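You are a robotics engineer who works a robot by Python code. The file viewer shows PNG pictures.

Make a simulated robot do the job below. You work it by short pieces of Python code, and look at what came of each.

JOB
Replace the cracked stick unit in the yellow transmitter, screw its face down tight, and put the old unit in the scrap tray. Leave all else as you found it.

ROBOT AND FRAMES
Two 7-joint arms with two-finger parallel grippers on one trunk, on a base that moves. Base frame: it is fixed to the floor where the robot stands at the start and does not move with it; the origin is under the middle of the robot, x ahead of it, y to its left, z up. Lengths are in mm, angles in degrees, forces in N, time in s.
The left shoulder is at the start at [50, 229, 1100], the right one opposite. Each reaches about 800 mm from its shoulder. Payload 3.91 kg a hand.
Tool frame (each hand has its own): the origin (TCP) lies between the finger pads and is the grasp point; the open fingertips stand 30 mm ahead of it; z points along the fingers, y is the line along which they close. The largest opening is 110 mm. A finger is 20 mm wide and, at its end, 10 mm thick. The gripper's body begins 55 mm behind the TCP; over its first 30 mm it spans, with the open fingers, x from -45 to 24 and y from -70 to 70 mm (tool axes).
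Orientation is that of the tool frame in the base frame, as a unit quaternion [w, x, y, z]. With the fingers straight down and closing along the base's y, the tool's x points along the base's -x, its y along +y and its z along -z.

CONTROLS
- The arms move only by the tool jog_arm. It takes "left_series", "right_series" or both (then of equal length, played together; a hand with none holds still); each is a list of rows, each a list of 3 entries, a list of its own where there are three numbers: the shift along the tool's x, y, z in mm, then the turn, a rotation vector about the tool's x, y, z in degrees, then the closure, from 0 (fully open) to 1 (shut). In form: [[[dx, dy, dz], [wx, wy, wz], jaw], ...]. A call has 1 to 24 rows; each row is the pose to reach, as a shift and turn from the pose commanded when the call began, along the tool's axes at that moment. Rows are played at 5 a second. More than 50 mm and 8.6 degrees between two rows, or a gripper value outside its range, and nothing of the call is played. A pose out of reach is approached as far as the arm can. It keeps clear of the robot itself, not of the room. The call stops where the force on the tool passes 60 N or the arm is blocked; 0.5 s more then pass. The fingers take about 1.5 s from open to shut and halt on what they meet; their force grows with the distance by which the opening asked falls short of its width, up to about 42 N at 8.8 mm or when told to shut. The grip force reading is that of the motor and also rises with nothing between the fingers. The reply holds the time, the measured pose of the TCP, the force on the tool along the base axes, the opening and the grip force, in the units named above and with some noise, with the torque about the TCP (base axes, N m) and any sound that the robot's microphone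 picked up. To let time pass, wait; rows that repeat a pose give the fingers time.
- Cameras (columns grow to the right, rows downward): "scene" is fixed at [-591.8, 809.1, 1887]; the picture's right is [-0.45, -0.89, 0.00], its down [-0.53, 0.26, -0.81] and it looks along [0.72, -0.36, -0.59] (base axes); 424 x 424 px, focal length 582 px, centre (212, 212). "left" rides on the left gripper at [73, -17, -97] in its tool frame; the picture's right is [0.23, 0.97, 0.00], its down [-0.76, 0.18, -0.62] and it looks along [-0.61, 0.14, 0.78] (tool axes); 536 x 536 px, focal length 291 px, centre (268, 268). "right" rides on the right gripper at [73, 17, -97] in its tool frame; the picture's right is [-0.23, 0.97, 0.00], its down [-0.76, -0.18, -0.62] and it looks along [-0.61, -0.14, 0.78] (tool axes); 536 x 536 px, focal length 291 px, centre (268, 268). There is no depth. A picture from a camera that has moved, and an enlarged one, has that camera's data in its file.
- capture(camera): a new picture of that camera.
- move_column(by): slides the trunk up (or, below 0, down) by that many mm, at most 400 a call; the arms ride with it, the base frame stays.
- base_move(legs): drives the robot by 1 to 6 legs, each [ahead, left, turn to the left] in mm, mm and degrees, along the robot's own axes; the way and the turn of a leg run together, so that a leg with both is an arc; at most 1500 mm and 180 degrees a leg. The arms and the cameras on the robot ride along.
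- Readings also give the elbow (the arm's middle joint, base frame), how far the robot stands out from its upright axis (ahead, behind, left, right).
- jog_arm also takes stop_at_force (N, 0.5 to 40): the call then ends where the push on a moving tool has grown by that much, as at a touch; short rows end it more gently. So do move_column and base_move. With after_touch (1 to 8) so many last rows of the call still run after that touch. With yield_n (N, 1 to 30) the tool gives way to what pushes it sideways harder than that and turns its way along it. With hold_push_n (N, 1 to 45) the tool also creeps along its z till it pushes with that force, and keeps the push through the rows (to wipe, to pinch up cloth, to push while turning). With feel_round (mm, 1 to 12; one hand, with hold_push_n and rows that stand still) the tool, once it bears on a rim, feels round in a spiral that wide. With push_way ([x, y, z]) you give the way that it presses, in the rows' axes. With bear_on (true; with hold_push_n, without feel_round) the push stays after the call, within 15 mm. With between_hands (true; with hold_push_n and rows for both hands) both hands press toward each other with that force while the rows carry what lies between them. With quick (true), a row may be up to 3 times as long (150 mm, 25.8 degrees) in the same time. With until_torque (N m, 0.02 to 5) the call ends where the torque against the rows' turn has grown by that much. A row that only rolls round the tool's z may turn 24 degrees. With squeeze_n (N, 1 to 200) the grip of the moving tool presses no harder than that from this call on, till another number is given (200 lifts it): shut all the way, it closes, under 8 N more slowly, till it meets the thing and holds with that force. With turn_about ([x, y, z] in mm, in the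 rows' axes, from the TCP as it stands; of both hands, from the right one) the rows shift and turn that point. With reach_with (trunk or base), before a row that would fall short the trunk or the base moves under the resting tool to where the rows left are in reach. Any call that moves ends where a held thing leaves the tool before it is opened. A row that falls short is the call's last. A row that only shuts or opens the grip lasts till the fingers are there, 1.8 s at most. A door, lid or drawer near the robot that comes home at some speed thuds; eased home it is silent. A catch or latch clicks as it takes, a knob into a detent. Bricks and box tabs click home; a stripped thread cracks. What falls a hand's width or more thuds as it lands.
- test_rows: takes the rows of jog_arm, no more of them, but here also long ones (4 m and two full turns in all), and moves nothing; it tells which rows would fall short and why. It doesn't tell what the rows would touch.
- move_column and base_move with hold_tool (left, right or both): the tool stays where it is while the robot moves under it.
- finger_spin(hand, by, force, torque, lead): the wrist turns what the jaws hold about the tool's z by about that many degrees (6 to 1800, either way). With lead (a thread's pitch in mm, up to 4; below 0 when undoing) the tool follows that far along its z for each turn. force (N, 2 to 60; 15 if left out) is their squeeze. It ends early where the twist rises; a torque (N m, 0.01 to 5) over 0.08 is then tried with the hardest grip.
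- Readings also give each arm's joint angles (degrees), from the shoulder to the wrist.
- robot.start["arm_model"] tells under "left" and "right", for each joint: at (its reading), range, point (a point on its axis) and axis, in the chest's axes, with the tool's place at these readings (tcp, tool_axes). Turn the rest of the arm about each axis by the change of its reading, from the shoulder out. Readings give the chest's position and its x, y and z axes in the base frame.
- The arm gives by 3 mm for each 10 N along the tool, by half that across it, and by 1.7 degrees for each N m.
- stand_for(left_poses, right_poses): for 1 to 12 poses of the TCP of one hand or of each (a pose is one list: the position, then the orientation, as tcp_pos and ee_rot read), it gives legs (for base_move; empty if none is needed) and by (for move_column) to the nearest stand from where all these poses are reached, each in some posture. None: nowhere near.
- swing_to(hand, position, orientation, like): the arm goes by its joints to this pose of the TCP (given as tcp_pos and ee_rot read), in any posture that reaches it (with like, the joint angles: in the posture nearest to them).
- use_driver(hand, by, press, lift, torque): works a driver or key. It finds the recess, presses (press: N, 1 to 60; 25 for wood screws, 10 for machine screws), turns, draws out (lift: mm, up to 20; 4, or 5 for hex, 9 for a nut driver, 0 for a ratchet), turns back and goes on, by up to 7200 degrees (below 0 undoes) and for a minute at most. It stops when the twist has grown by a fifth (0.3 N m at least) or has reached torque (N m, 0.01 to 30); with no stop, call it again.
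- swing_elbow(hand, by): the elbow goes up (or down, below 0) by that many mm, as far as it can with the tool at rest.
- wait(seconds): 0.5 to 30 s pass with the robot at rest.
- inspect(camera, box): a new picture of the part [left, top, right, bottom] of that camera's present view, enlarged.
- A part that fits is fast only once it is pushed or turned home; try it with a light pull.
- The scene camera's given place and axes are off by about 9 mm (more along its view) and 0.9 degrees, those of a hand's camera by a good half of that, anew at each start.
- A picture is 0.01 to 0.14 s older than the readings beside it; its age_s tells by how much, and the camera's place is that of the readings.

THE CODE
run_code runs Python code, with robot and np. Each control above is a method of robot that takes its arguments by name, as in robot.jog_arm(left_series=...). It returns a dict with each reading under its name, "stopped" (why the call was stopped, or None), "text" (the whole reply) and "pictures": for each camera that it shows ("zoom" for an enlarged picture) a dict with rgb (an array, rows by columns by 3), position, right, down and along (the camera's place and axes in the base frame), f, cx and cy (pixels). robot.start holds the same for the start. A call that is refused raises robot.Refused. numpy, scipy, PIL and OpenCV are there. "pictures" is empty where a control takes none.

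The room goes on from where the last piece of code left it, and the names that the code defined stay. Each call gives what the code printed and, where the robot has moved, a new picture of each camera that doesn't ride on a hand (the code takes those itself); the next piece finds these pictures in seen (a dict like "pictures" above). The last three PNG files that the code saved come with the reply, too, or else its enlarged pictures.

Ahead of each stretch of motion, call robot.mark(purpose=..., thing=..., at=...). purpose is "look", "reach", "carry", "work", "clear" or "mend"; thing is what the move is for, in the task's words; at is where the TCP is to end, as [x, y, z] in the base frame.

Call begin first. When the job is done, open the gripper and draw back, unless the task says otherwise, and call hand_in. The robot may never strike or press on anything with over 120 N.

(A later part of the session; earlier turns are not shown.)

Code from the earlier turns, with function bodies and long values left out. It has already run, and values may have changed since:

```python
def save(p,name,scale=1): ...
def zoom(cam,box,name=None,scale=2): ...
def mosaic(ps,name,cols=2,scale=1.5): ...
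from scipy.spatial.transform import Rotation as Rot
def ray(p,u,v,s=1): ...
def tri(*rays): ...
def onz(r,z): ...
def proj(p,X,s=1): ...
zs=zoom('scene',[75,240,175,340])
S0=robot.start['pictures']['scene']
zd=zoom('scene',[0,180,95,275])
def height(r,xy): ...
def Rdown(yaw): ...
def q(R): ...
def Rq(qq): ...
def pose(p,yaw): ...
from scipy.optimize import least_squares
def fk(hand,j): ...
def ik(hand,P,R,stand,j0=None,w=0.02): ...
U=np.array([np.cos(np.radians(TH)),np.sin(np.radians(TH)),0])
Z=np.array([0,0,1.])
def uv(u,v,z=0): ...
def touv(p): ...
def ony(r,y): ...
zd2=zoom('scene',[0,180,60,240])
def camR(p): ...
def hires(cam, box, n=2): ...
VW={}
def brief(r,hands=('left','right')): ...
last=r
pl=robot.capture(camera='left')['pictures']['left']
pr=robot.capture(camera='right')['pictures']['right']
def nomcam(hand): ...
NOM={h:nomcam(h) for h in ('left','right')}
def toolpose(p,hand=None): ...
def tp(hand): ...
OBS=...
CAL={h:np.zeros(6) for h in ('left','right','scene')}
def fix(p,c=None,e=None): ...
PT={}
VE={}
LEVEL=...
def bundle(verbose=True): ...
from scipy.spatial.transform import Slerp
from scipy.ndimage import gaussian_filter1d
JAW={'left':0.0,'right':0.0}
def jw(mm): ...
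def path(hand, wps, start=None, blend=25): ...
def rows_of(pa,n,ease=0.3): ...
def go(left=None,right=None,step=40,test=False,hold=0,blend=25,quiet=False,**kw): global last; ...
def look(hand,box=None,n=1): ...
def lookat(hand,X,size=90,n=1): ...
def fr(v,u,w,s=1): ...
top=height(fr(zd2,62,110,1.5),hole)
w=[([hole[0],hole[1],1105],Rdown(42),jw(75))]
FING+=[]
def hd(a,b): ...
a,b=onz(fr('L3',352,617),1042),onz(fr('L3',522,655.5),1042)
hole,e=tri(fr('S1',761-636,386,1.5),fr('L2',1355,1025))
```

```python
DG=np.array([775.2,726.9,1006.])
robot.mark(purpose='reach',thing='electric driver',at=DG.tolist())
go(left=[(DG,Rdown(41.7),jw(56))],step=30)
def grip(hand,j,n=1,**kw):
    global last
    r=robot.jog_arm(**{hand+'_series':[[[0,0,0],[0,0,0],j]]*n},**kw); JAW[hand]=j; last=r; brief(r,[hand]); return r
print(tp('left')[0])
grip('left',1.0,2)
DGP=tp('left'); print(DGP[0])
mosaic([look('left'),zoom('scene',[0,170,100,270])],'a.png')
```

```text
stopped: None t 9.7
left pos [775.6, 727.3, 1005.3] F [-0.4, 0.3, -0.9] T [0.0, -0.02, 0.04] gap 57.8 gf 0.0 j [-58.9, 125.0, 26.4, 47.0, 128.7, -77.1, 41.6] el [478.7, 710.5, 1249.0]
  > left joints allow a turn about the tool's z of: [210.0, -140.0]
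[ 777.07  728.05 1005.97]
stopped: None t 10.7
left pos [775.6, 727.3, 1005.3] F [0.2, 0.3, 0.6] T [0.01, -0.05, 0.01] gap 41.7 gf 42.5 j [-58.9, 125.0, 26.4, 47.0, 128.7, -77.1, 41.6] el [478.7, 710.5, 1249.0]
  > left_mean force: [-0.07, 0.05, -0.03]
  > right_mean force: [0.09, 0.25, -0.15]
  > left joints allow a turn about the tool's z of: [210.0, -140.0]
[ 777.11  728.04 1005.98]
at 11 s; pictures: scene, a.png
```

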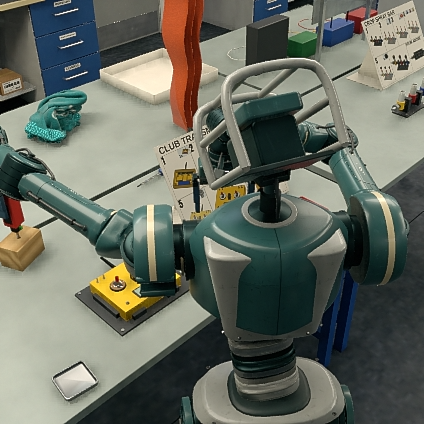

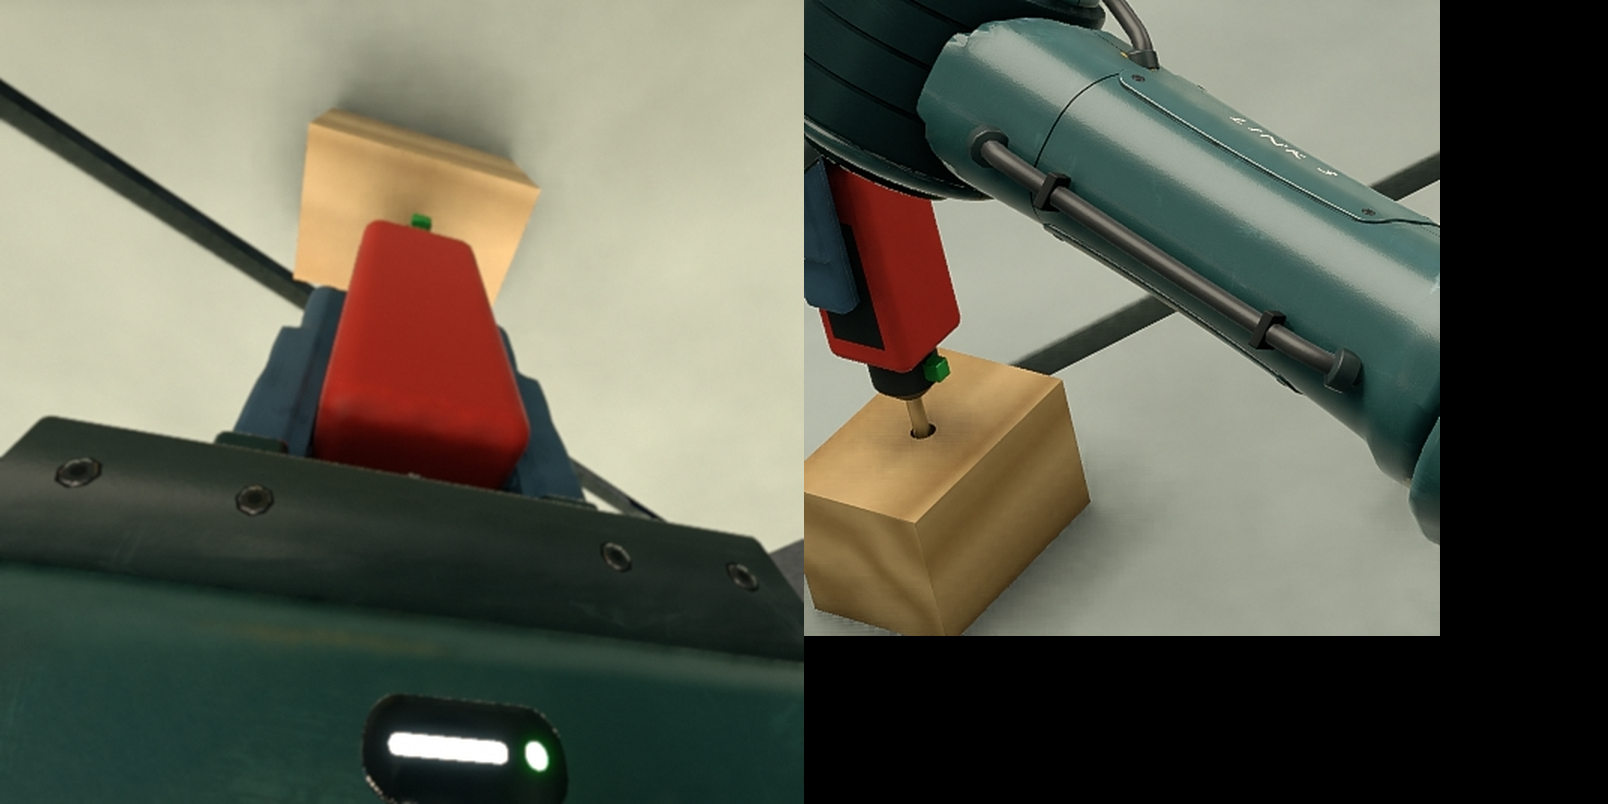

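```python
pl['hand']='left'; S0['hand']='scene'
c,e=tri(fr(pl,55,188,1.5),fr(pr,1315-804,350,1.5)); print('card FL',touv(c),e)
cR=onz(fr(S0,289,191),818); print('card FR',touv(cR))
d=(c-cR);d[2]=0;d/=np.linalg.norm(d)
for px,c0 in (((153,147),c),((259,102),cR)):
    o,dd=fr(S0,*px); print('card top',touv(o+dd*((c0-o)@d)/(dd@d)))
print('edge',touv(onz(fr(pr,1261-804,0,1.5),818)),touv(onz(fr(pr,1057-804,340,1.5),818)))
for st in [(225,320,22),(215,330,28)]:
    b=uv(st[0],st[1]); sd=(b[0],b[1],st[2],1170); print(st)
    for n,h,P,y in [('sL','left',uv(578,371,1035),18),('sR','left',uv(576,235,1035),18),('sRup','left',uv(576,235,1100),18),('lug','right',uv(645,302,890),18.4),('spare','right',uv(848,233,860),23),('spareup','right',uv(848,233,950),23),('face','right',uv(540,60,850),18.4),('scrap','right',uv(510,-235,870),18.4)]:
        print(n,*ik(h,P,Rdown(y),sd))
robot.mark(purpose='carry',thing='electric driver',at=[425.5,539,1040])
go(left=[(DGP[0]+[0,0,85],None,None)],step=25)
print(tp('left')[0])
VW['S2']=zoom('scene',[0,180,70,250]);VW['S2']['hand']='scene'; TP2=tp('left')
mosaic([look('left',[230,100,330,200]),VW['S2']],'a.png')
```

```text
card FL [654.36  79.27 823.67] [0.01, 0.01]
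card FR [ 632.34 -344.3   818.  ]
card top [ 803.41   71.52 1087.13]
card top [ 781.76 -352.07 1082.87]
edge [429.74 256.01 818.  ] [426.99 -73.66 818.  ]
(225, 320, 22)
sL [-64.   145.    75.1  122.94 107.86 -73.58  79.53] 57.83287324335923 [ 231.38  847.17 1281.51]
sR [-64.   145.    77.76 126.09 107.96 -64.15  83.54] 170.80928649120258 [ 231.19  846.9  1282.38]
sRup [-64.   145.    86.29 123.01 112.93 -71.6   83.09] 166.54511114309733 [ 230.32  846.18 1285.12]
lug [  75.25   22.33  -88.77   99.73 -104.19   87.99  -98.9 ] 0.0055792684460445885 [ 541.91  196.86 1095.49]
spare [  77.11    7.76  -87.03   37.57  -98.81   80.63 -150.8 ] 0.035953440849470726 [ 529.22  275.01 1101.91]
spareup [  84.74   11.11  -84.15   45.02  -97.07   89.76 -147.35] 0.02660400132667635 [ 540.32  259.91 1143.79]
face [  66.2    73.41  -93.92  131.63 -113.42   75.01 -114.83] 0.015571954510979329 [ 440.65  -51.26 1125.33]
scrap [  37.48  106.67  -72.13  107.35  -90.07   54.74 -170.  ] 25.735118433600608 [ 318.68 -112.45 1229.81]
(215, 330, 28)
sL [-64.   145.    75.69 122.62 107.93 -70.11  73.46] 99.81028815908913 [ 168.7   863.56 1281.7 ]
sR [-64.   145.    78.37 126.97 107.89 -60.95  78.66] 210.6926520971827 [ 168.52  863.27 1282.57]
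sRup [-64.   145.    86.33 124.12 112.66 -67.61  78.22] 206.28437095886989 [ 167.77  862.53 1285.13]
lug [  73.95   31.83  -87.1   104.78 -104.6    88.06  -97.55] 0.0062421342543789865 [ 548.95  197.65 1095.26]
spare [  76.25   20.06  -85.84   47.87  -99.24   80.92 -146.93] 0.022798704042647177 [ 544.52  262.04 1100.57]
spareup [  83.74   22.82  -82.83   53.9   -97.45   90.41 -144.31] 0.018618443385637343 [ 553.12  250.38 1140.51]
face [  65.52   83.42  -95.35  133.51 -113.38   70.97 -116.2 ] 0.017395908029444507 [ 434.77  -43.31 1145.38]
scrap [  45.58  112.67  -84.63  107.53  -90.03   51.08 -170.  ] 36.09465698059096 [ 322.8   -89.31 1242.11]
stopped: None t 12.2
left pos [777.5, 728.0, 1089.7] F [0.6, -0.6, -3.3] T [0.0, -0.01, 0.0] gap 41.7 gf 42.0 j [-52.2, 128.2, 27.0, 40.7, 127.8, -88.3, 39.6] el [475.6, 699.1, 1277.6]
  > left joints allow a turn about the tool's z of: [210.0, -140.0]
[ 777.39  729.08 1091.78]
at 12 s; pictures: scene, a.png
```

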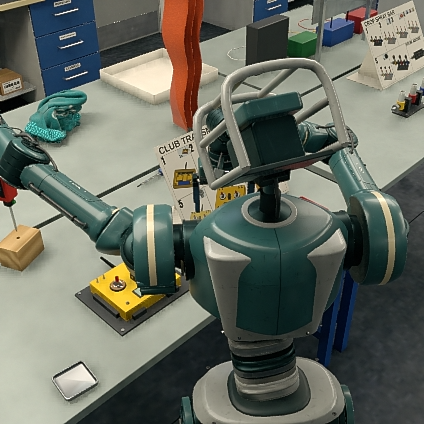

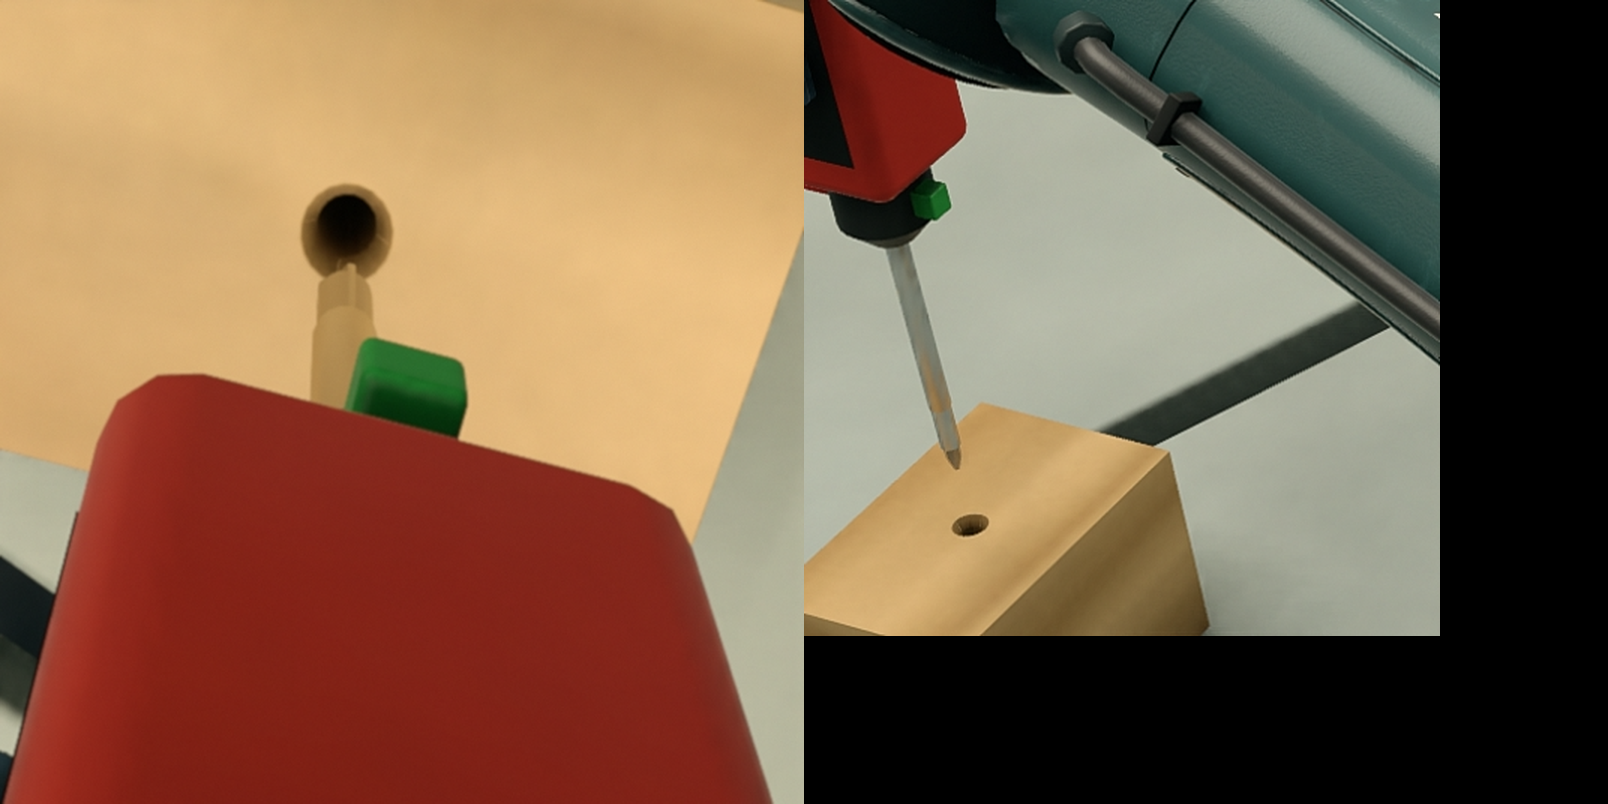

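```python
VW['L4']=look('left',[230,100,330,200])
tip,e=tri(fr('L4',346,262,1.5),fr('S2',957-804,469,1.5)); TIP=TP2[1].inv().apply(tip-TP2[0]); print(tip,e,TIP)
hole,e=tri(fr('L4',347,233,1.5),fr('S2',970-804,525,1.5)); print(hole,e)
def stand(r=None):
    r=r or last; ax=np.array(r['chest axes']); c=r['chest position']; return (c[0],c[1],np.degrees(np.arctan2(ax[0][1],ax[0][0])),c[2])
SA=stand(); print(SA)
b=uv(225,315); SB=(b[0],b[1],23,SA[3])
def xfer(P,R,S1,S2):
    D=Rot.from_euler('z',S2[2]-S1[2],degrees=True); return D.apply(np.array(P)-[S1[0],S1[1],0])+[S2[0],S2[1],0],D*R
def Rp(yaw,pitch): return Rdown(yaw)*Rot.from_euler('y',-pitch,degrees=True)
print(Rp(0,30).apply([0,0,1]))
JL=[95,10,-70,100,105,-105,60]
for n,P in [('sL',uv(578,371,1050)),('sR',uv(576,235,1050)),('sRup',uv(576,235,1100)),('sLup',uv(578,371,1125)),('dish',uv(505,580,1020))]:
    print(n,*ik('left',P,Rdown(-20),SB,JL))
for n,P,R in [('watch',uv(480,110,930),Rp(70,25)),('scrap',uv(510,-235,870),Rdown(-30)),('spare',uv(848,233,855),Rdown(23))]:
    print(n,*ik('right',P,R,SB))
P1,R1=xfer([330,400,1125],Rdown(20),(0,0,0),SA); j1,e,_=ik('left',P1,R1,SA,last['left_joint angles']); print(touv(P1),j1,e)
P2,R2=xfer(uv(578,371,1120),Rdown(-20),SB,SA); j2,e,_=ik('left',P2,R2,SA,JL); print(touv(P2),j2,e)
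def sim(hand,ja,jb,S,tip=(0,0,30)):
    Rb=Rot.from_euler('z',S[2],degrees=True)
    for t in np.linspace(0,1,9):
        p,R,_=fk(hand,np.array(ja)*(1-t)+np.array(jb)*t); o=np.array([S[0],S[1],S[3]])
        print(touv(Rb.apply(p)+o),touv(Rb.apply(p+R@tip)+o),round(np.degrees(np.arccos(min(1,-R[2,2]))),1))
sim('left',j1,j2,SA,TIP)
PW,RW=xfer(uv(480,110,930),Rp(70,25),SB,SA); print(PW)
go(left=[(TP2[0]+[-15,-8,25],None,None),(P1,R1,None)],right=[(PW,RW,jw(60))],test=True)
```

```text
[774.54 726.3  908.03] [0.16, 0.16] [  4.17  -0.16 183.75]
[775.39 727.31 886.31] [0.54, 0.54]
(99.4, 347.8, np.float64(-22.01207434349134), 1170.6)
[ 0.5   0.   -0.87]
sL [  89.27   21.35  -76.08  112.8    94.73 -102.84   48.89] 0.0027852186535523983 [ 301.97  804.32 1171.65]
sR [ 92.81  -3.26 -80.16  92.65  93.28 -99.53  53.43] 0.0024492169274290703 [ 364.66  687.42 1189.16]
sRup [  97.66   -4.19  -75.71   89.74   97.79 -103.65   52.82] 0.002881667735106232 [ 363.27  681.78 1216.53]
sLup [  96.06   19.04  -69.1   107.76  103.07 -109.76   49.06] 0.0016657600234338465 [ 307.2   794.25 1209.26]
dish [ 83.    70.12 -72.65 138.96  96.6  -98.85  25.99] 0.012453772640840959 [  68.7   911.93 1161.52]
watch [ 119.6    85.21 -145.    142.   -107.72   48.69 -170.  ] 66.91037727555599 [ 403.32  -87.79 1174.77]
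scrap [  75.77  107.77 -100.76  103.95  -91.66   65.37 -130.88] 0.015459502650202734 [ 294.84 -126.51 1185.63]
spare [  76.54    8.87  -87.12   38.73  -99.01   80.13 -149.7 ] 0.033906107133698904 [ 533.8   271.65 1099.55]
[ 718.71  381.77 1125.  ] [ -21.75   96.76   46.28  115.72  106.99 -108.81   52.43] 0.014547462807577865
[ 496.38   86.42 1120.  ] [  95.58   19.22  -69.52  108.2   102.56 -109.31   49.08] 0.0017179834286921458
[ 718.72  381.76 1125.  ] [714.77 383.11 941.26] 0.0
[ 720.33  392.65 1098.35] [698.91 370.48 917.16] 9.1
[ 714.51  372.34 1071.02] [673.88 327.79 897.39] 18.6
[ 700.58  325.01 1054.52] [640.72 266.14 891.02] 26.7
[ 675.57  262.06 1055.19] [599.72 201.18 899.24] 31.6
[ 637.44  197.76 1071.13] [554.3  147.13 915.23] 31.7
[ 588.6   144.16 1093.5 ] [513.25 111.83 929.02] 26.4
[ 537.4   107.28 1111.73] [489.6   94.99 934.69] 15.6
[ 496.38   86.42 1120.  ] [495.78  90.55 936.25] 0.0
[238.66  51.73 930.  ]
right hand would fall short: row 7, 8, 9, 10, 11, 12, 13 (row 7: joint 4 at its end (1 is at the shoulder); short by 27.0 mm and 4.0 degrees; the last pose is in reach with the trunk moved by -250.0 mm; with reach_with the robot looks for a place from which the rows are in reach)
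at 12 s; pictures: scene, 102_zoom.png
```

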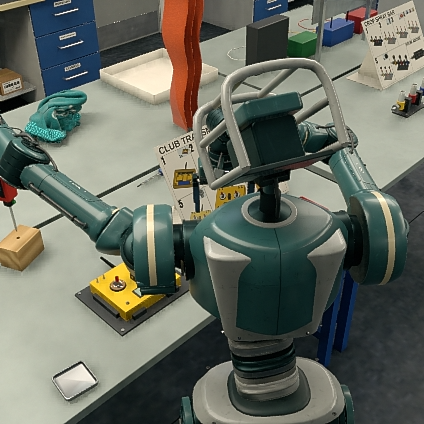

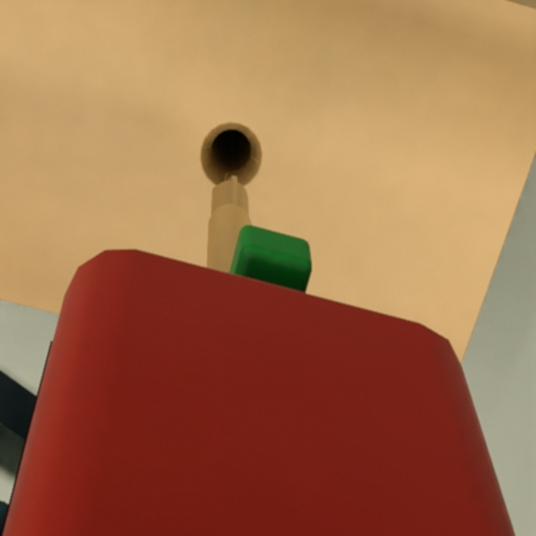

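```python
P1,R1=xfer([350,450,1130],Rdown(25),(0,0,0),SA); print(touv(P1))
w=[(TP2[0]+[-25,-12,22],Rdown(36),None),(P1,R1,None)]
go(left=w,test=True)
go(left=w)
j1=last['left_joint angles']
for pp in ([400,330,1130],[400,280,1130],[390,220,1130]):
    P2,R2=xfer(pp,Rdown(-10),(0,0,0),SA); j2,e,_=ik('left',P2,R2,SA,[90,60,-62,110,105,-108,60]); print(touv(P2),j2,e)
    sim('left',j1,j2,SA,TIP)
```

```text
[ 766.62  406.37 1130.  ]
every row is in reach
stopped: None t 14.4
left pos [590.0, 632.4, 1128.1] F [0.5, 0.8, -2.9] T [-0.03, 0.01, 0.02] gap 41.7 gf 42.9 j [4.6, 105.9, 11.1, 106.4, 109.7, -99.8, 43.8] el [355.3, 815.2, 1257.6]
  > left joints allow a turn about the tool's z of: [210.0, -150.0]
[ 725.6   283.01 1130.  ] [  99.21   66.52  -72.99  107.32  101.81 -113.     33.76] 0.006136608374823612
[ 763.68  406.39 1129.94] [760.85 406.98 946.17] 0.4
[ 761.97  418.07 1117.23] [752.01 408.76 933.95] 3.7
[ 758.83  416.4  1103.6 ] [741.37 398.22 921.54] 7.4
[ 754.92  403.19 1092.66] [730.63 378.78 912.13] 10.3
[ 750.28  381.51 1087.1 ] [721.1  354.71 907.62] 12.0
[ 744.78  355.15 1088.25] [714.08 330.31 908.75] 12.0
[ 738.48  327.87 1096.26] [711.07 309.19 915.49] 10.1
[ 731.82  302.98 1110.48] [713.6  293.92 927.81] 6.0
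[ 725.6   283.01 1130.  ] [722.85 286.15 946.25] 0.0
[ 692.79  245.28 1130.  ] [  97.11   59.87  -70.18  109.7   102.91 -113.     43.09] 0.003701346116347206
[ 763.68  406.39 1129.94] [760.85 406.98 946.17] 0.4
[ 759.88  414.74 1114.23] [748.04 403.51 931.16] 4.5
[ 754.39  408.02 1098.54] [733.35 386.47 917.23] 8.9
[ 747.61  388.72 1086.92] [718.31 360.26 907.72] 12.3
[ 739.33  360.76 1081.99] [704.14 330.02 904.23] 14.2
[ 729.25  328.62 1084.69] [692.28 300.63 906.85] 14.1
[ 717.52  296.53 1094.52] [684.61 275.87 914.88] 11.8
[ 704.92  267.96 1110.1 ] [683.27 258.09 927.85] 7.0
[ 692.78  245.28 1130.  ] [690.04 248.42 946.25] 0.0
[ 645.87  206.57 1130.  ] [  95.52   51.45  -67.63  112.68  104.35 -113.     54.84] 0.0018686697489028843
[ 763.68  406.39 1129.94] [760.85 406.98 946.17] 0.4
[ 757.17  410.7  1110.55] [742.95 396.99 927.83] 5.6
[ 748.46  397.75 1092.58] [722.82 371.94 912.43] 10.8
[ 737.56  371.13 1080.56] [701.75 337.64 903.42] 14.9
[ 723.89  335.94 1076.96] [680.84 300.52 901.82] 17.1
[ 707.04  297.68 1082.01] [661.82 266.23 906.66] 16.9
[ 687.36  261.25 1094.12] [647.22 238.69 916.19] 14.0
[ 666.23  230.21 1110.85] [640.09 219.78 929.22] 8.3
[ 645.87  206.57 1130.  ] [643.12 209.71 946.25] 0.0
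at 14 s; pictures: scene
```

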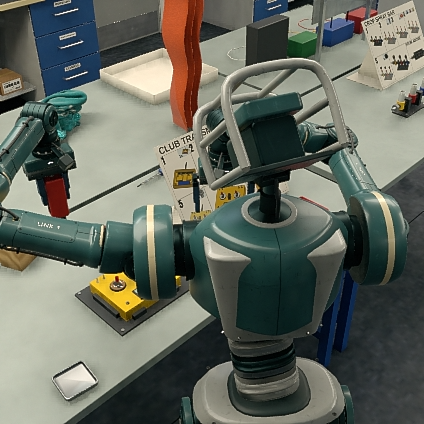

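```python
P2,R2=xfer([440,345,1125],Rdown(-10),(0,0,0),SA); j2,e,_=ik('left',P2,R2,SA,[90,60,-66,105,105,-108,60]); print(touv(P2),j2,e)
sim('left',j1,j2,SA,TIP)
r=robot.swing_to(hand='left',position=P2.tolist(),orientation=q(R2),like=j2.tolist()); last=r; brief(r)
if r['stopped'] is None and r['left_joint angles'][1]<88:
    x,y,h=r['robot x, y, heading']; dth=SB[2]-h
    d=Rot.from_euler('z',-(h+dth/2),degrees=True).apply([SB[0]-SA[0],SB[1]-SA[1],0])/np.sinc(np.radians(dth/2)/np.pi)
    print(d,dth)
    r=robot.base_move(legs=[[float(d[0]),float(d[1]),float(dth)]]); last=r; print(r['text'])
mosaic([look('left'),look('right')],'a.png')
```

```text
[ 765.62  268.08 1125.  ] [  96.78   62.44  -72.31   97.64   96.7  -113.     27.06] 0.005312800496763645
[ 763.68  406.39 1129.94] [760.85 406.98 946.17] 0.4
[ 767.97  420.44 1115.63] [758.16 410.06 932.39] 4.0
[ 770.4   420.17 1099.51] [753.   400.13 917.64] 7.8
[ 771.8   406.89 1085.76] [747.29 380.15 905.58] 10.9
[ 772.31  383.56 1077.74] [742.52 354.31 898.75] 12.7
[ 771.79  354.1  1077.41] [740.12 327.05 898.4 ] 12.7
[ 770.22  322.64 1085.44] [741.7  302.29 905.02] 10.7
[ 767.95  292.96 1101.52] [748.9  283.02 918.99] 6.4
[ 765.62  268.08 1125.  ] [762.87 271.22 941.25] 0.0
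Traceback (most recent call last):
  File "code18", line 4, in <module>
    r=robot.swing_to(hand='left',position=P2.tolist(),orientation=q(R2),like=j2.tolist()); last=r; brief(r)
Refused: it found no way there; nothing moved
at 14 s; pictures: scene
```

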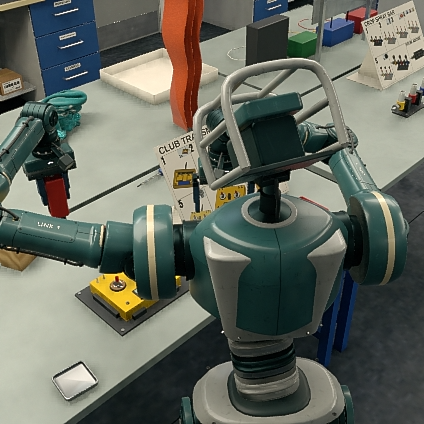

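```python
for pp,like in (([420,370,1120],[115,66,-70,105,110,-102,40]),([420,350,1115],[125,62,-72,105,120,-97,40])):
    P2,R2=xfer(pp,Rdown(-10),(0,0,0),SA); j2,e,_=ik('left',P2,R2,SA,like); print(touv(P2),j2,e)
    sim('left',j1,j2,SA,TIP)
go(left=[(xfer([355,60,1120],Rdown(-43),(0,0,0),SA)[0]+[60,60,0],Rdown(-40),None)],right=[(xfer([350,-150,1060],Rdown(0),(0,0,0),SA)[0],None,None)],test=True)
```

```text
[ 766.94  300.07 1120.  ] [ 104.37   68.8   -82.21  100.77   99.5  -109.72   23.98] 0.0025129348052449455
[ 763.68  406.39 1129.94] [760.85 406.98 946.17] 0.4
[ 766.58  421.45 1116.69] [757.44 412.05 933.37] 3.6
[ 767.77  422.95 1101.55] [751.7  404.49 919.39] 7.2
[ 768.16  412.28 1088.42] [745.62 387.36 907.73] 10.1
[ 768.06  392.44 1080.43] [740.77 364.93 900.77] 11.8
[ 767.53  367.38 1079.38] [738.66 341.72 899.69] 11.8
[ 766.76  341.24 1085.84] [740.9  321.78 904.92] 9.9
[ 766.31  317.78 1099.56] [749.07 308.21 916.82] 5.9
[ 766.94  300.07 1120.  ] [764.19 303.21 936.25] 0.0
[ 753.81  284.98 1115.  ] [ 110.03   67.39  -90.1   102.8   101.89 -106.11   27.09] 0.002478225522884969
[ 763.68  406.39 1129.94] [760.85 406.98 946.17] 0.4
[ 765.27  419.97 1114.24] [755.02 409.12 931.06] 4.2
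[ 764.96  418.42 1097.04] [746.74 397.24 915.38] 8.3
[ 763.6   403.74 1082.73] [738.02 375.33 902.95] 11.6
[ 761.41  379.82 1074.5 ] [730.52 348.71 896.01] 13.4
[ 758.55  351.5  1073.87] [726.01 322.77 895.27] 13.3
[ 755.54  323.65 1080.88] [726.62 302.05 900.66] 11.0
[ 753.51  300.41 1094.81] [734.52 289.8  912.31] 6.5
[ 753.81  284.98 1115.  ] [751.06 288.12 931.25] 0.0
every row is in reach
at 14 s; pictures: scene
```

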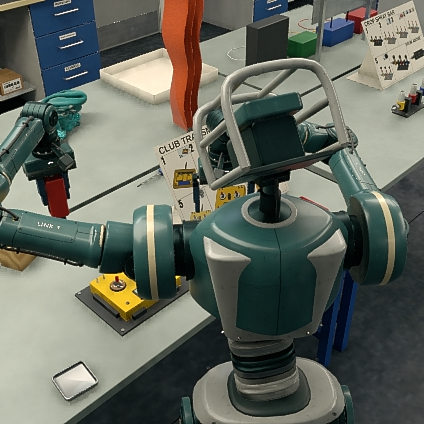

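```python
def camat(hand,P,R):
    t,Rc=NOM[hand]; M=(R*Rc).as_matrix()
    return dict(position=np.array(P)+R.apply(t),right=M[:,0],down=M[:,1],along=M[:,2],f=290.6,cx=268,cy=268,hand=hand)
def tilt(R,toward,deg):
    ax=np.array([np.sin(np.radians(toward)),-np.cos(np.radians(toward)),0]); return Rot.from_rotvec(ax*np.radians(deg))*R
print(tilt(Rdown(0),90,30).apply([0,0,1]))
for P,R in [(uv(560,110,1000),tilt(Rdown(30),100,25)),(uv(570,110,980),tilt(Rdown(20),105,35)),(uv(560,100,1000),Rdown(55)),(uv(570,130,1000),tilt(Rdown(23),105,35))]:
    c=camat('right',P,R); print(proj(c,PT['screwL']),proj(c,PT['screwR']),proj(c,PT['screwL']+[0,0,100]),*ik('right',P,R,SB))
PW,RW=xfer(uv(570,110,990),tilt(Rdown(23),105,35),SB,SA)
P2,R2=xfer(uv(578,371,1115),Rdown(-20),SB,SA)
go(left=[(P2,R2,None)],right=[(PW,RW,jw(60))],test=True)
```

```text
[ 0.    0.5  -0.87]
[438.44 125.14] [329.56 146.22] [538.23 158.29] [  76.81   83.04  -75.81  136.5   -79.81   69.11 -135.52] 0.020419893111398885 [ 416.95  -79.19 1162.42]
[408.23  91.47] [307.68 136.81] [523.61  94.92] [  73.76   85.74  -80.98  131.36  -72.15   58.22 -138.9 ] 0.021068457223367844 [ 404.5   -86.98 1161.66]
[498.24 274.59] [394.06 230.42] [577.04 356.14] [  77.34   66.39  -71.52  135.11  -88.71   98.41 -144.  ] 0.016470422554148767 [ 482.12  -20.1  1145.78]
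[378.48 103.31] [275.8  142.13] [478.67 114.09] [  73.3    82.54  -75.8   132.91  -72.82   60.61 -135.34] 0.020777312815328436 [ 418.55  -77.96 1158.23]
left hand would fall short: row 12, 13, 14, 15 (row 12: joint 2 at its end (1 is at the shoulder); short by 20.0 mm and 3.0 degrees; the last pose is in reach with the trunk moved by -250.0 mm; with reach_with the robot looks for a place from which the rows are in reach)
at 14 s; pictures: scene
```

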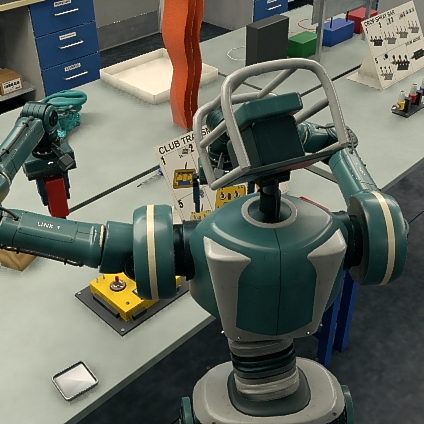

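```python
ok=False
for pp,yw,like in (([420,370,1120],-10,[115,66,-70,105,110,-102,40]),([400,410,1115],0,[105,76,-75,105,105,-102,35]),([380,440,1110],10,[100,82,-78,105,105,-102,35])):
    P2,R2=xfer(pp,Rdown(yw),(0,0,0),SA); j2,e,_=ik('left',P2,R2,SA,like); print(touv(P2),j2,e)
    try:
        r=robot.swing_to(hand='left',position=P2.tolist(),orientation=q(R2),like=j2.tolist()); last=r; brief(r); ok=True; break
    except robot.Refused as ex: print(ex)
```

```text
[ 766.94  300.07 1120.  ] [ 104.37   68.8   -82.21  100.77   99.5  -109.72   23.98] 0.0025129348052449455
it found no way there; nothing moved
[ 778.1   343.38 1115.  ] [ 102.53   75.34  -80.    101.66   97.98 -110.94   28.07] 0.0015022393210005955
stopped: None t 18.1
left pos [624.8, 578.9, 1115.0] F [0.8, 0.4, -3.4] T [-0.03, 0.0, 0.02] gap 41.7 gf 41.9 j [98.8, 75.0, -75.4, 101.7, 97.3, -112.2, 28.3] el [431.3, 779.0, 1188.9]
right pos [383.2, 295.1, 1121.9] F [-0.1, -0.4, 0.0] T [-0.01, 0.01, 0.06] gap 110.0 gf 0.1 j [95.2, 0.6, -67.3, 106.9, -77.8, 110.0, -70.5] el [349.7, 15.6, 1204.7]
at 18 s; pictures: scene
```

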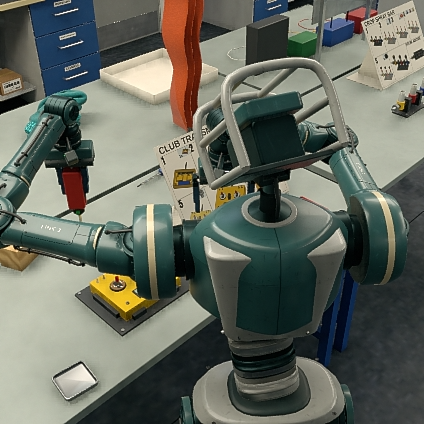

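```python
Pl,Rl=tp('left');Pr,Rr=tp('right'); jl=last['left_joint angles'];jr=last['right_joint angles']
for t in (0.33,0.66,1):
    S=tuple(np.array(SA)*(1-t)+np.array(SB)*t)
    jl,e,el=ik('left',Pl,Rl,S,jl); print('L',jl,e,touv(el))
    jr,e,el=ik('right',Pr,Rr,S,jr); print('R',jr,e,touv(el))
P2,R2=xfer(uv(600,480,1110),Rdown(-10),SB,SA); print(touv(P2))
go(left=[(P2,R2,None)],right=[(PW,RW,jw(60))],test=True)
mosaic([look('left'),look('right')],'a.png')
```

```text
L [  98.36   49.89  -77.47   88.69   95.3  -109.06   25.35] 0.00372814782376558 [ 647.92  594.36 1206.1 ]
R [ 93.85  15.39 -64.73 119.4  -73.01 110.74 -57.27] 0.002921912427312557 [ 399.89 -116.47 1199.52]
L [  99.04   25.11  -79.25   71.62   93.41 -106.47   17.99] 0.005472022744931284 [ 614.5   579.22 1219.71]
R [ 93.77  31.26 -60.69 131.72 -65.6  110.5  -44.61] 0.002924041498185699 [ 462.01 -122.22 1198.4 ]
L [ 100.88   -1.82  -80.57   47.14   91.96 -104.1     5.01] 0.011513139680598701 [ 563.27  538.63 1232.18]
R [102.24  50.74 -62.12 142.   -54.05 105.51 -36.76] 7.263525358369821 [ 509.44 -124.03 1224.28]
[ 589.02  147.92 1110.  ]
every row is in reach
at 18 s; pictures: scene, a.png
```

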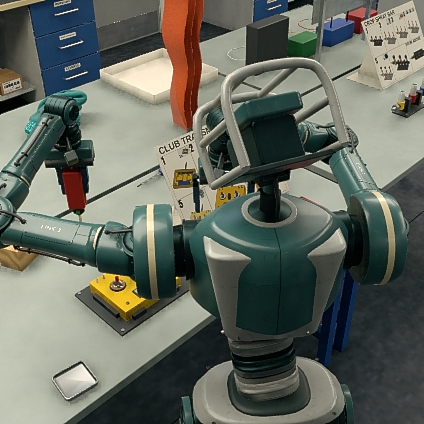

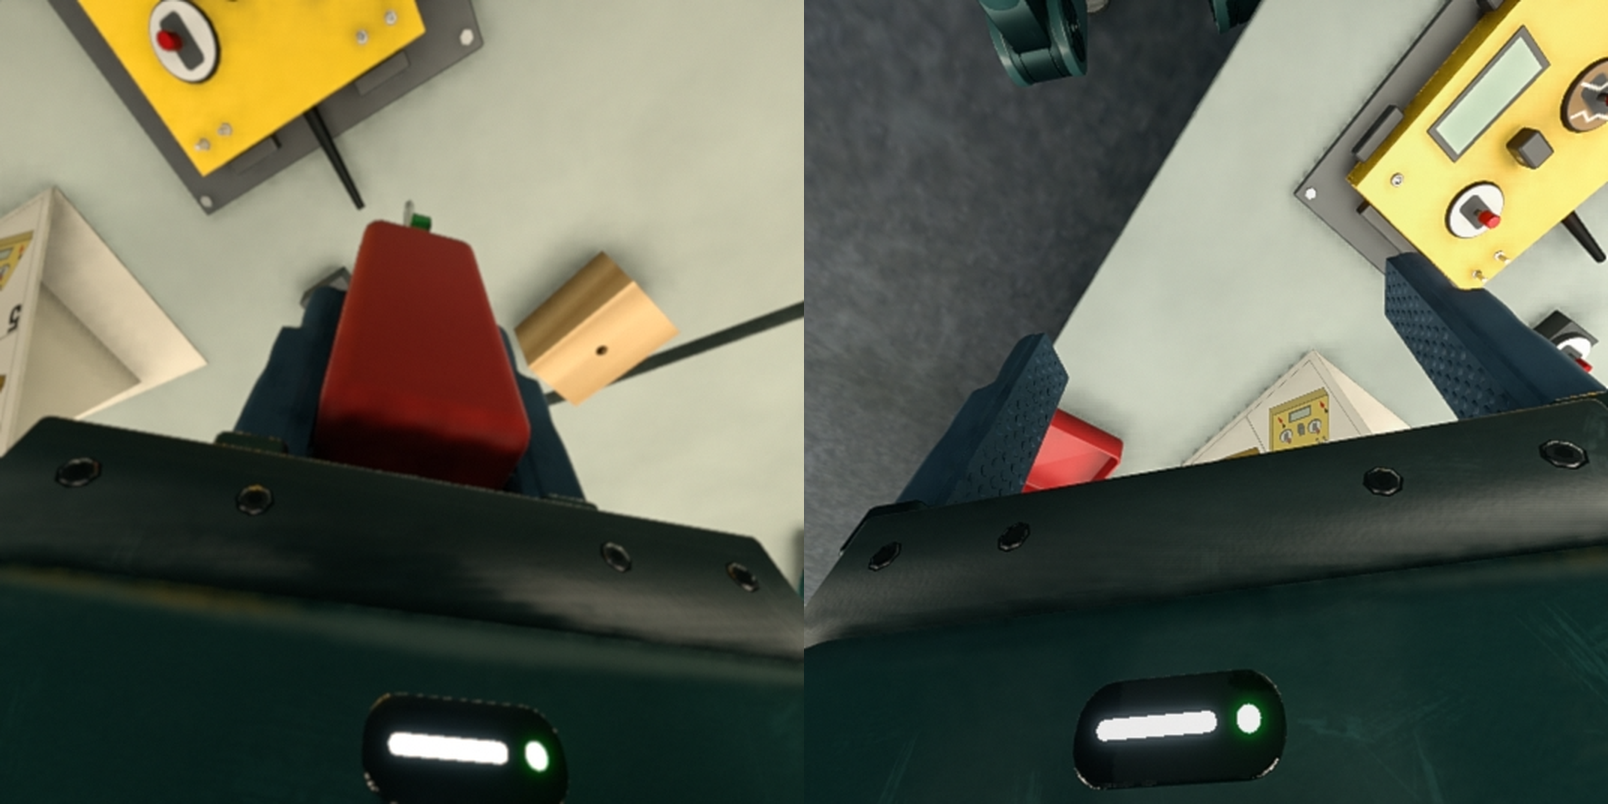

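```python
go(right=[(PW,RW,jw(60))])
SA=stand(); dth=SB[2]-SA[2]
d=Rot.from_euler('z',-(SA[2]+dth/2),degrees=True).apply([SB[0]-SA[0],SB[1]-SA[1],0])/np.sinc(np.radians(dth/2)/np.pi)
print(d,dth)
r=robot.base_move(legs=[[float(d[0]),float(d[1]),float(dth)]],hold_tool='left'); last=r; print(r['text'])
mosaic([look('left'),look('right')],'a.png')
```

```text
stopped: None t 20.8
right pos [320.3, 11.1, 991.6] F [-1.2, -0.1, 0.7] T [-0.04, 0.03, 0.02] gap 60.5 gf 0.1 j [59.1, 85.8, -62.9, 131.2, -70.9, 61.6, -141.3] el [-17.1, -186.4, 1156.1]
  > right joints allow a turn about the tool's z of: [310.0, -30.0]
[11.17 23.5   0.  ] 45.012074343491335
time_s: 27.6
left_tcp_pos: [620.2, 583.3, 1114.6]
left_ee_rot: [0.0, 0.185, 0.983, 0.0]
left_force: [-0.7, -0.1, -3.1]
left_ft_torque: [0.02, 0.02, -0.02]
left_finger_gap: 41.7
left_gripper_force: 42.8
left_joint angles: [100.7, -1.5, -80.0, 47.9, 91.6, -104.3, 5.5]
left_elbow: [352.9, 696.4, 1232.7]
right_tcp_pos: [505.4, 291.8, 991.5]
right_ee_rot: [-0.022, -0.197, 0.934, 0.299]
right_force: [0.1, 0.4, -0.1]
right_ft_torque: [-0.03, 0.0, -0.02]
right_finger_gap: 60.5
right_gripper_force: 0.1
right_joint angles: [59.2, 85.8, -62.9, 131.3, -70.9, 61.8, -141.1]
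right_elbow: [404.7, -83.9, 1155.7]
trunk travel left (down, up): [-389.0, 114.0]
robot x, y, heading: [106.8, 371.9, 23.8]
stands out: [610.0, 295.0, 295.0, 601.0]
chest position: [110.6, 371.1, 1169.8]
chest axes: [[0.9157, 0.4019, -0.0003], [-0.4019, 0.9157, 0.0003], [0.0004, -0.0001, 1.0]]
at 28 s; pictures: scene, a.png
```

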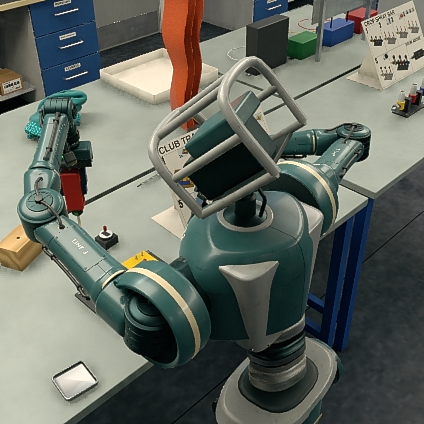

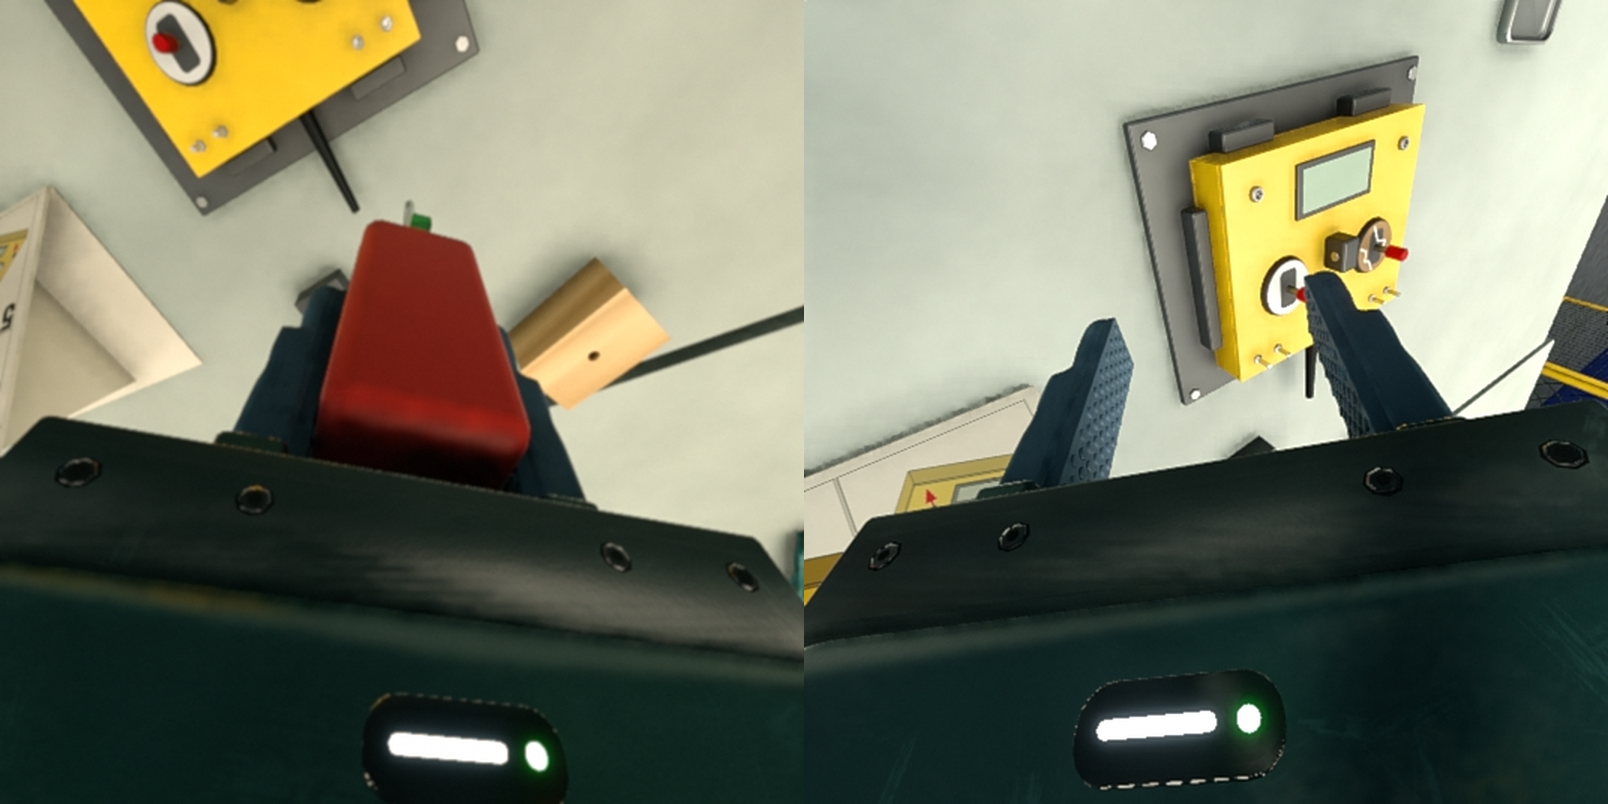

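```python
VW['R5']=look('right',[200,30,440,270],2); save(VW['R5'],'a.png')
RD=Rdown(-20)
def tcp_for_tip(X,R=None): return np.array(X)-(R or RD).apply(TIP)
sL=PT['screwL'].copy(); sR=PT['screwR'].copy()
robot.mark(purpose='reach',thing='left screw of the face',at=tcp_for_tip(sL+[0,0,5]).tolist())
go(left=[(tcp_for_tip(sL+U*15+[0,0,62]),RD,None),(tcp_for_tip(sL+[0,0,12]),RD,None)])
VW['L6']=look('left',[170,60,390,280],2); TP6=tp('left'); print(TP6[0]+TP6[1].apply(TIP)-sL)
save(VW['L6'],'b.png')
VW['R6']=lookat('right',sL+[0,0,10],60); VW['L6z']=lookat('left',sL,60)
mosaic([VW['R6'],VW['L6z'],look('right')],'c.png')
```

```text
stopped: None t 29.8
left pos [429.9, 538.1, 1058.7] F [0.1, 0.5, -3.4] T [0.01, 0.0, 0.02] gap 41.7 gf 41.8 j [99.3, 21.5, -84.9, 111.0, 101.0, -94.7, 46.7] el [289.7, 804.7, 1217.2]
  > left joints allow a turn about the tool's z of: [220.0, -130.0]
[ 1.22  1.06 12.87]
at 30 s; pictures: scene, a.png, b.png, c.png
```

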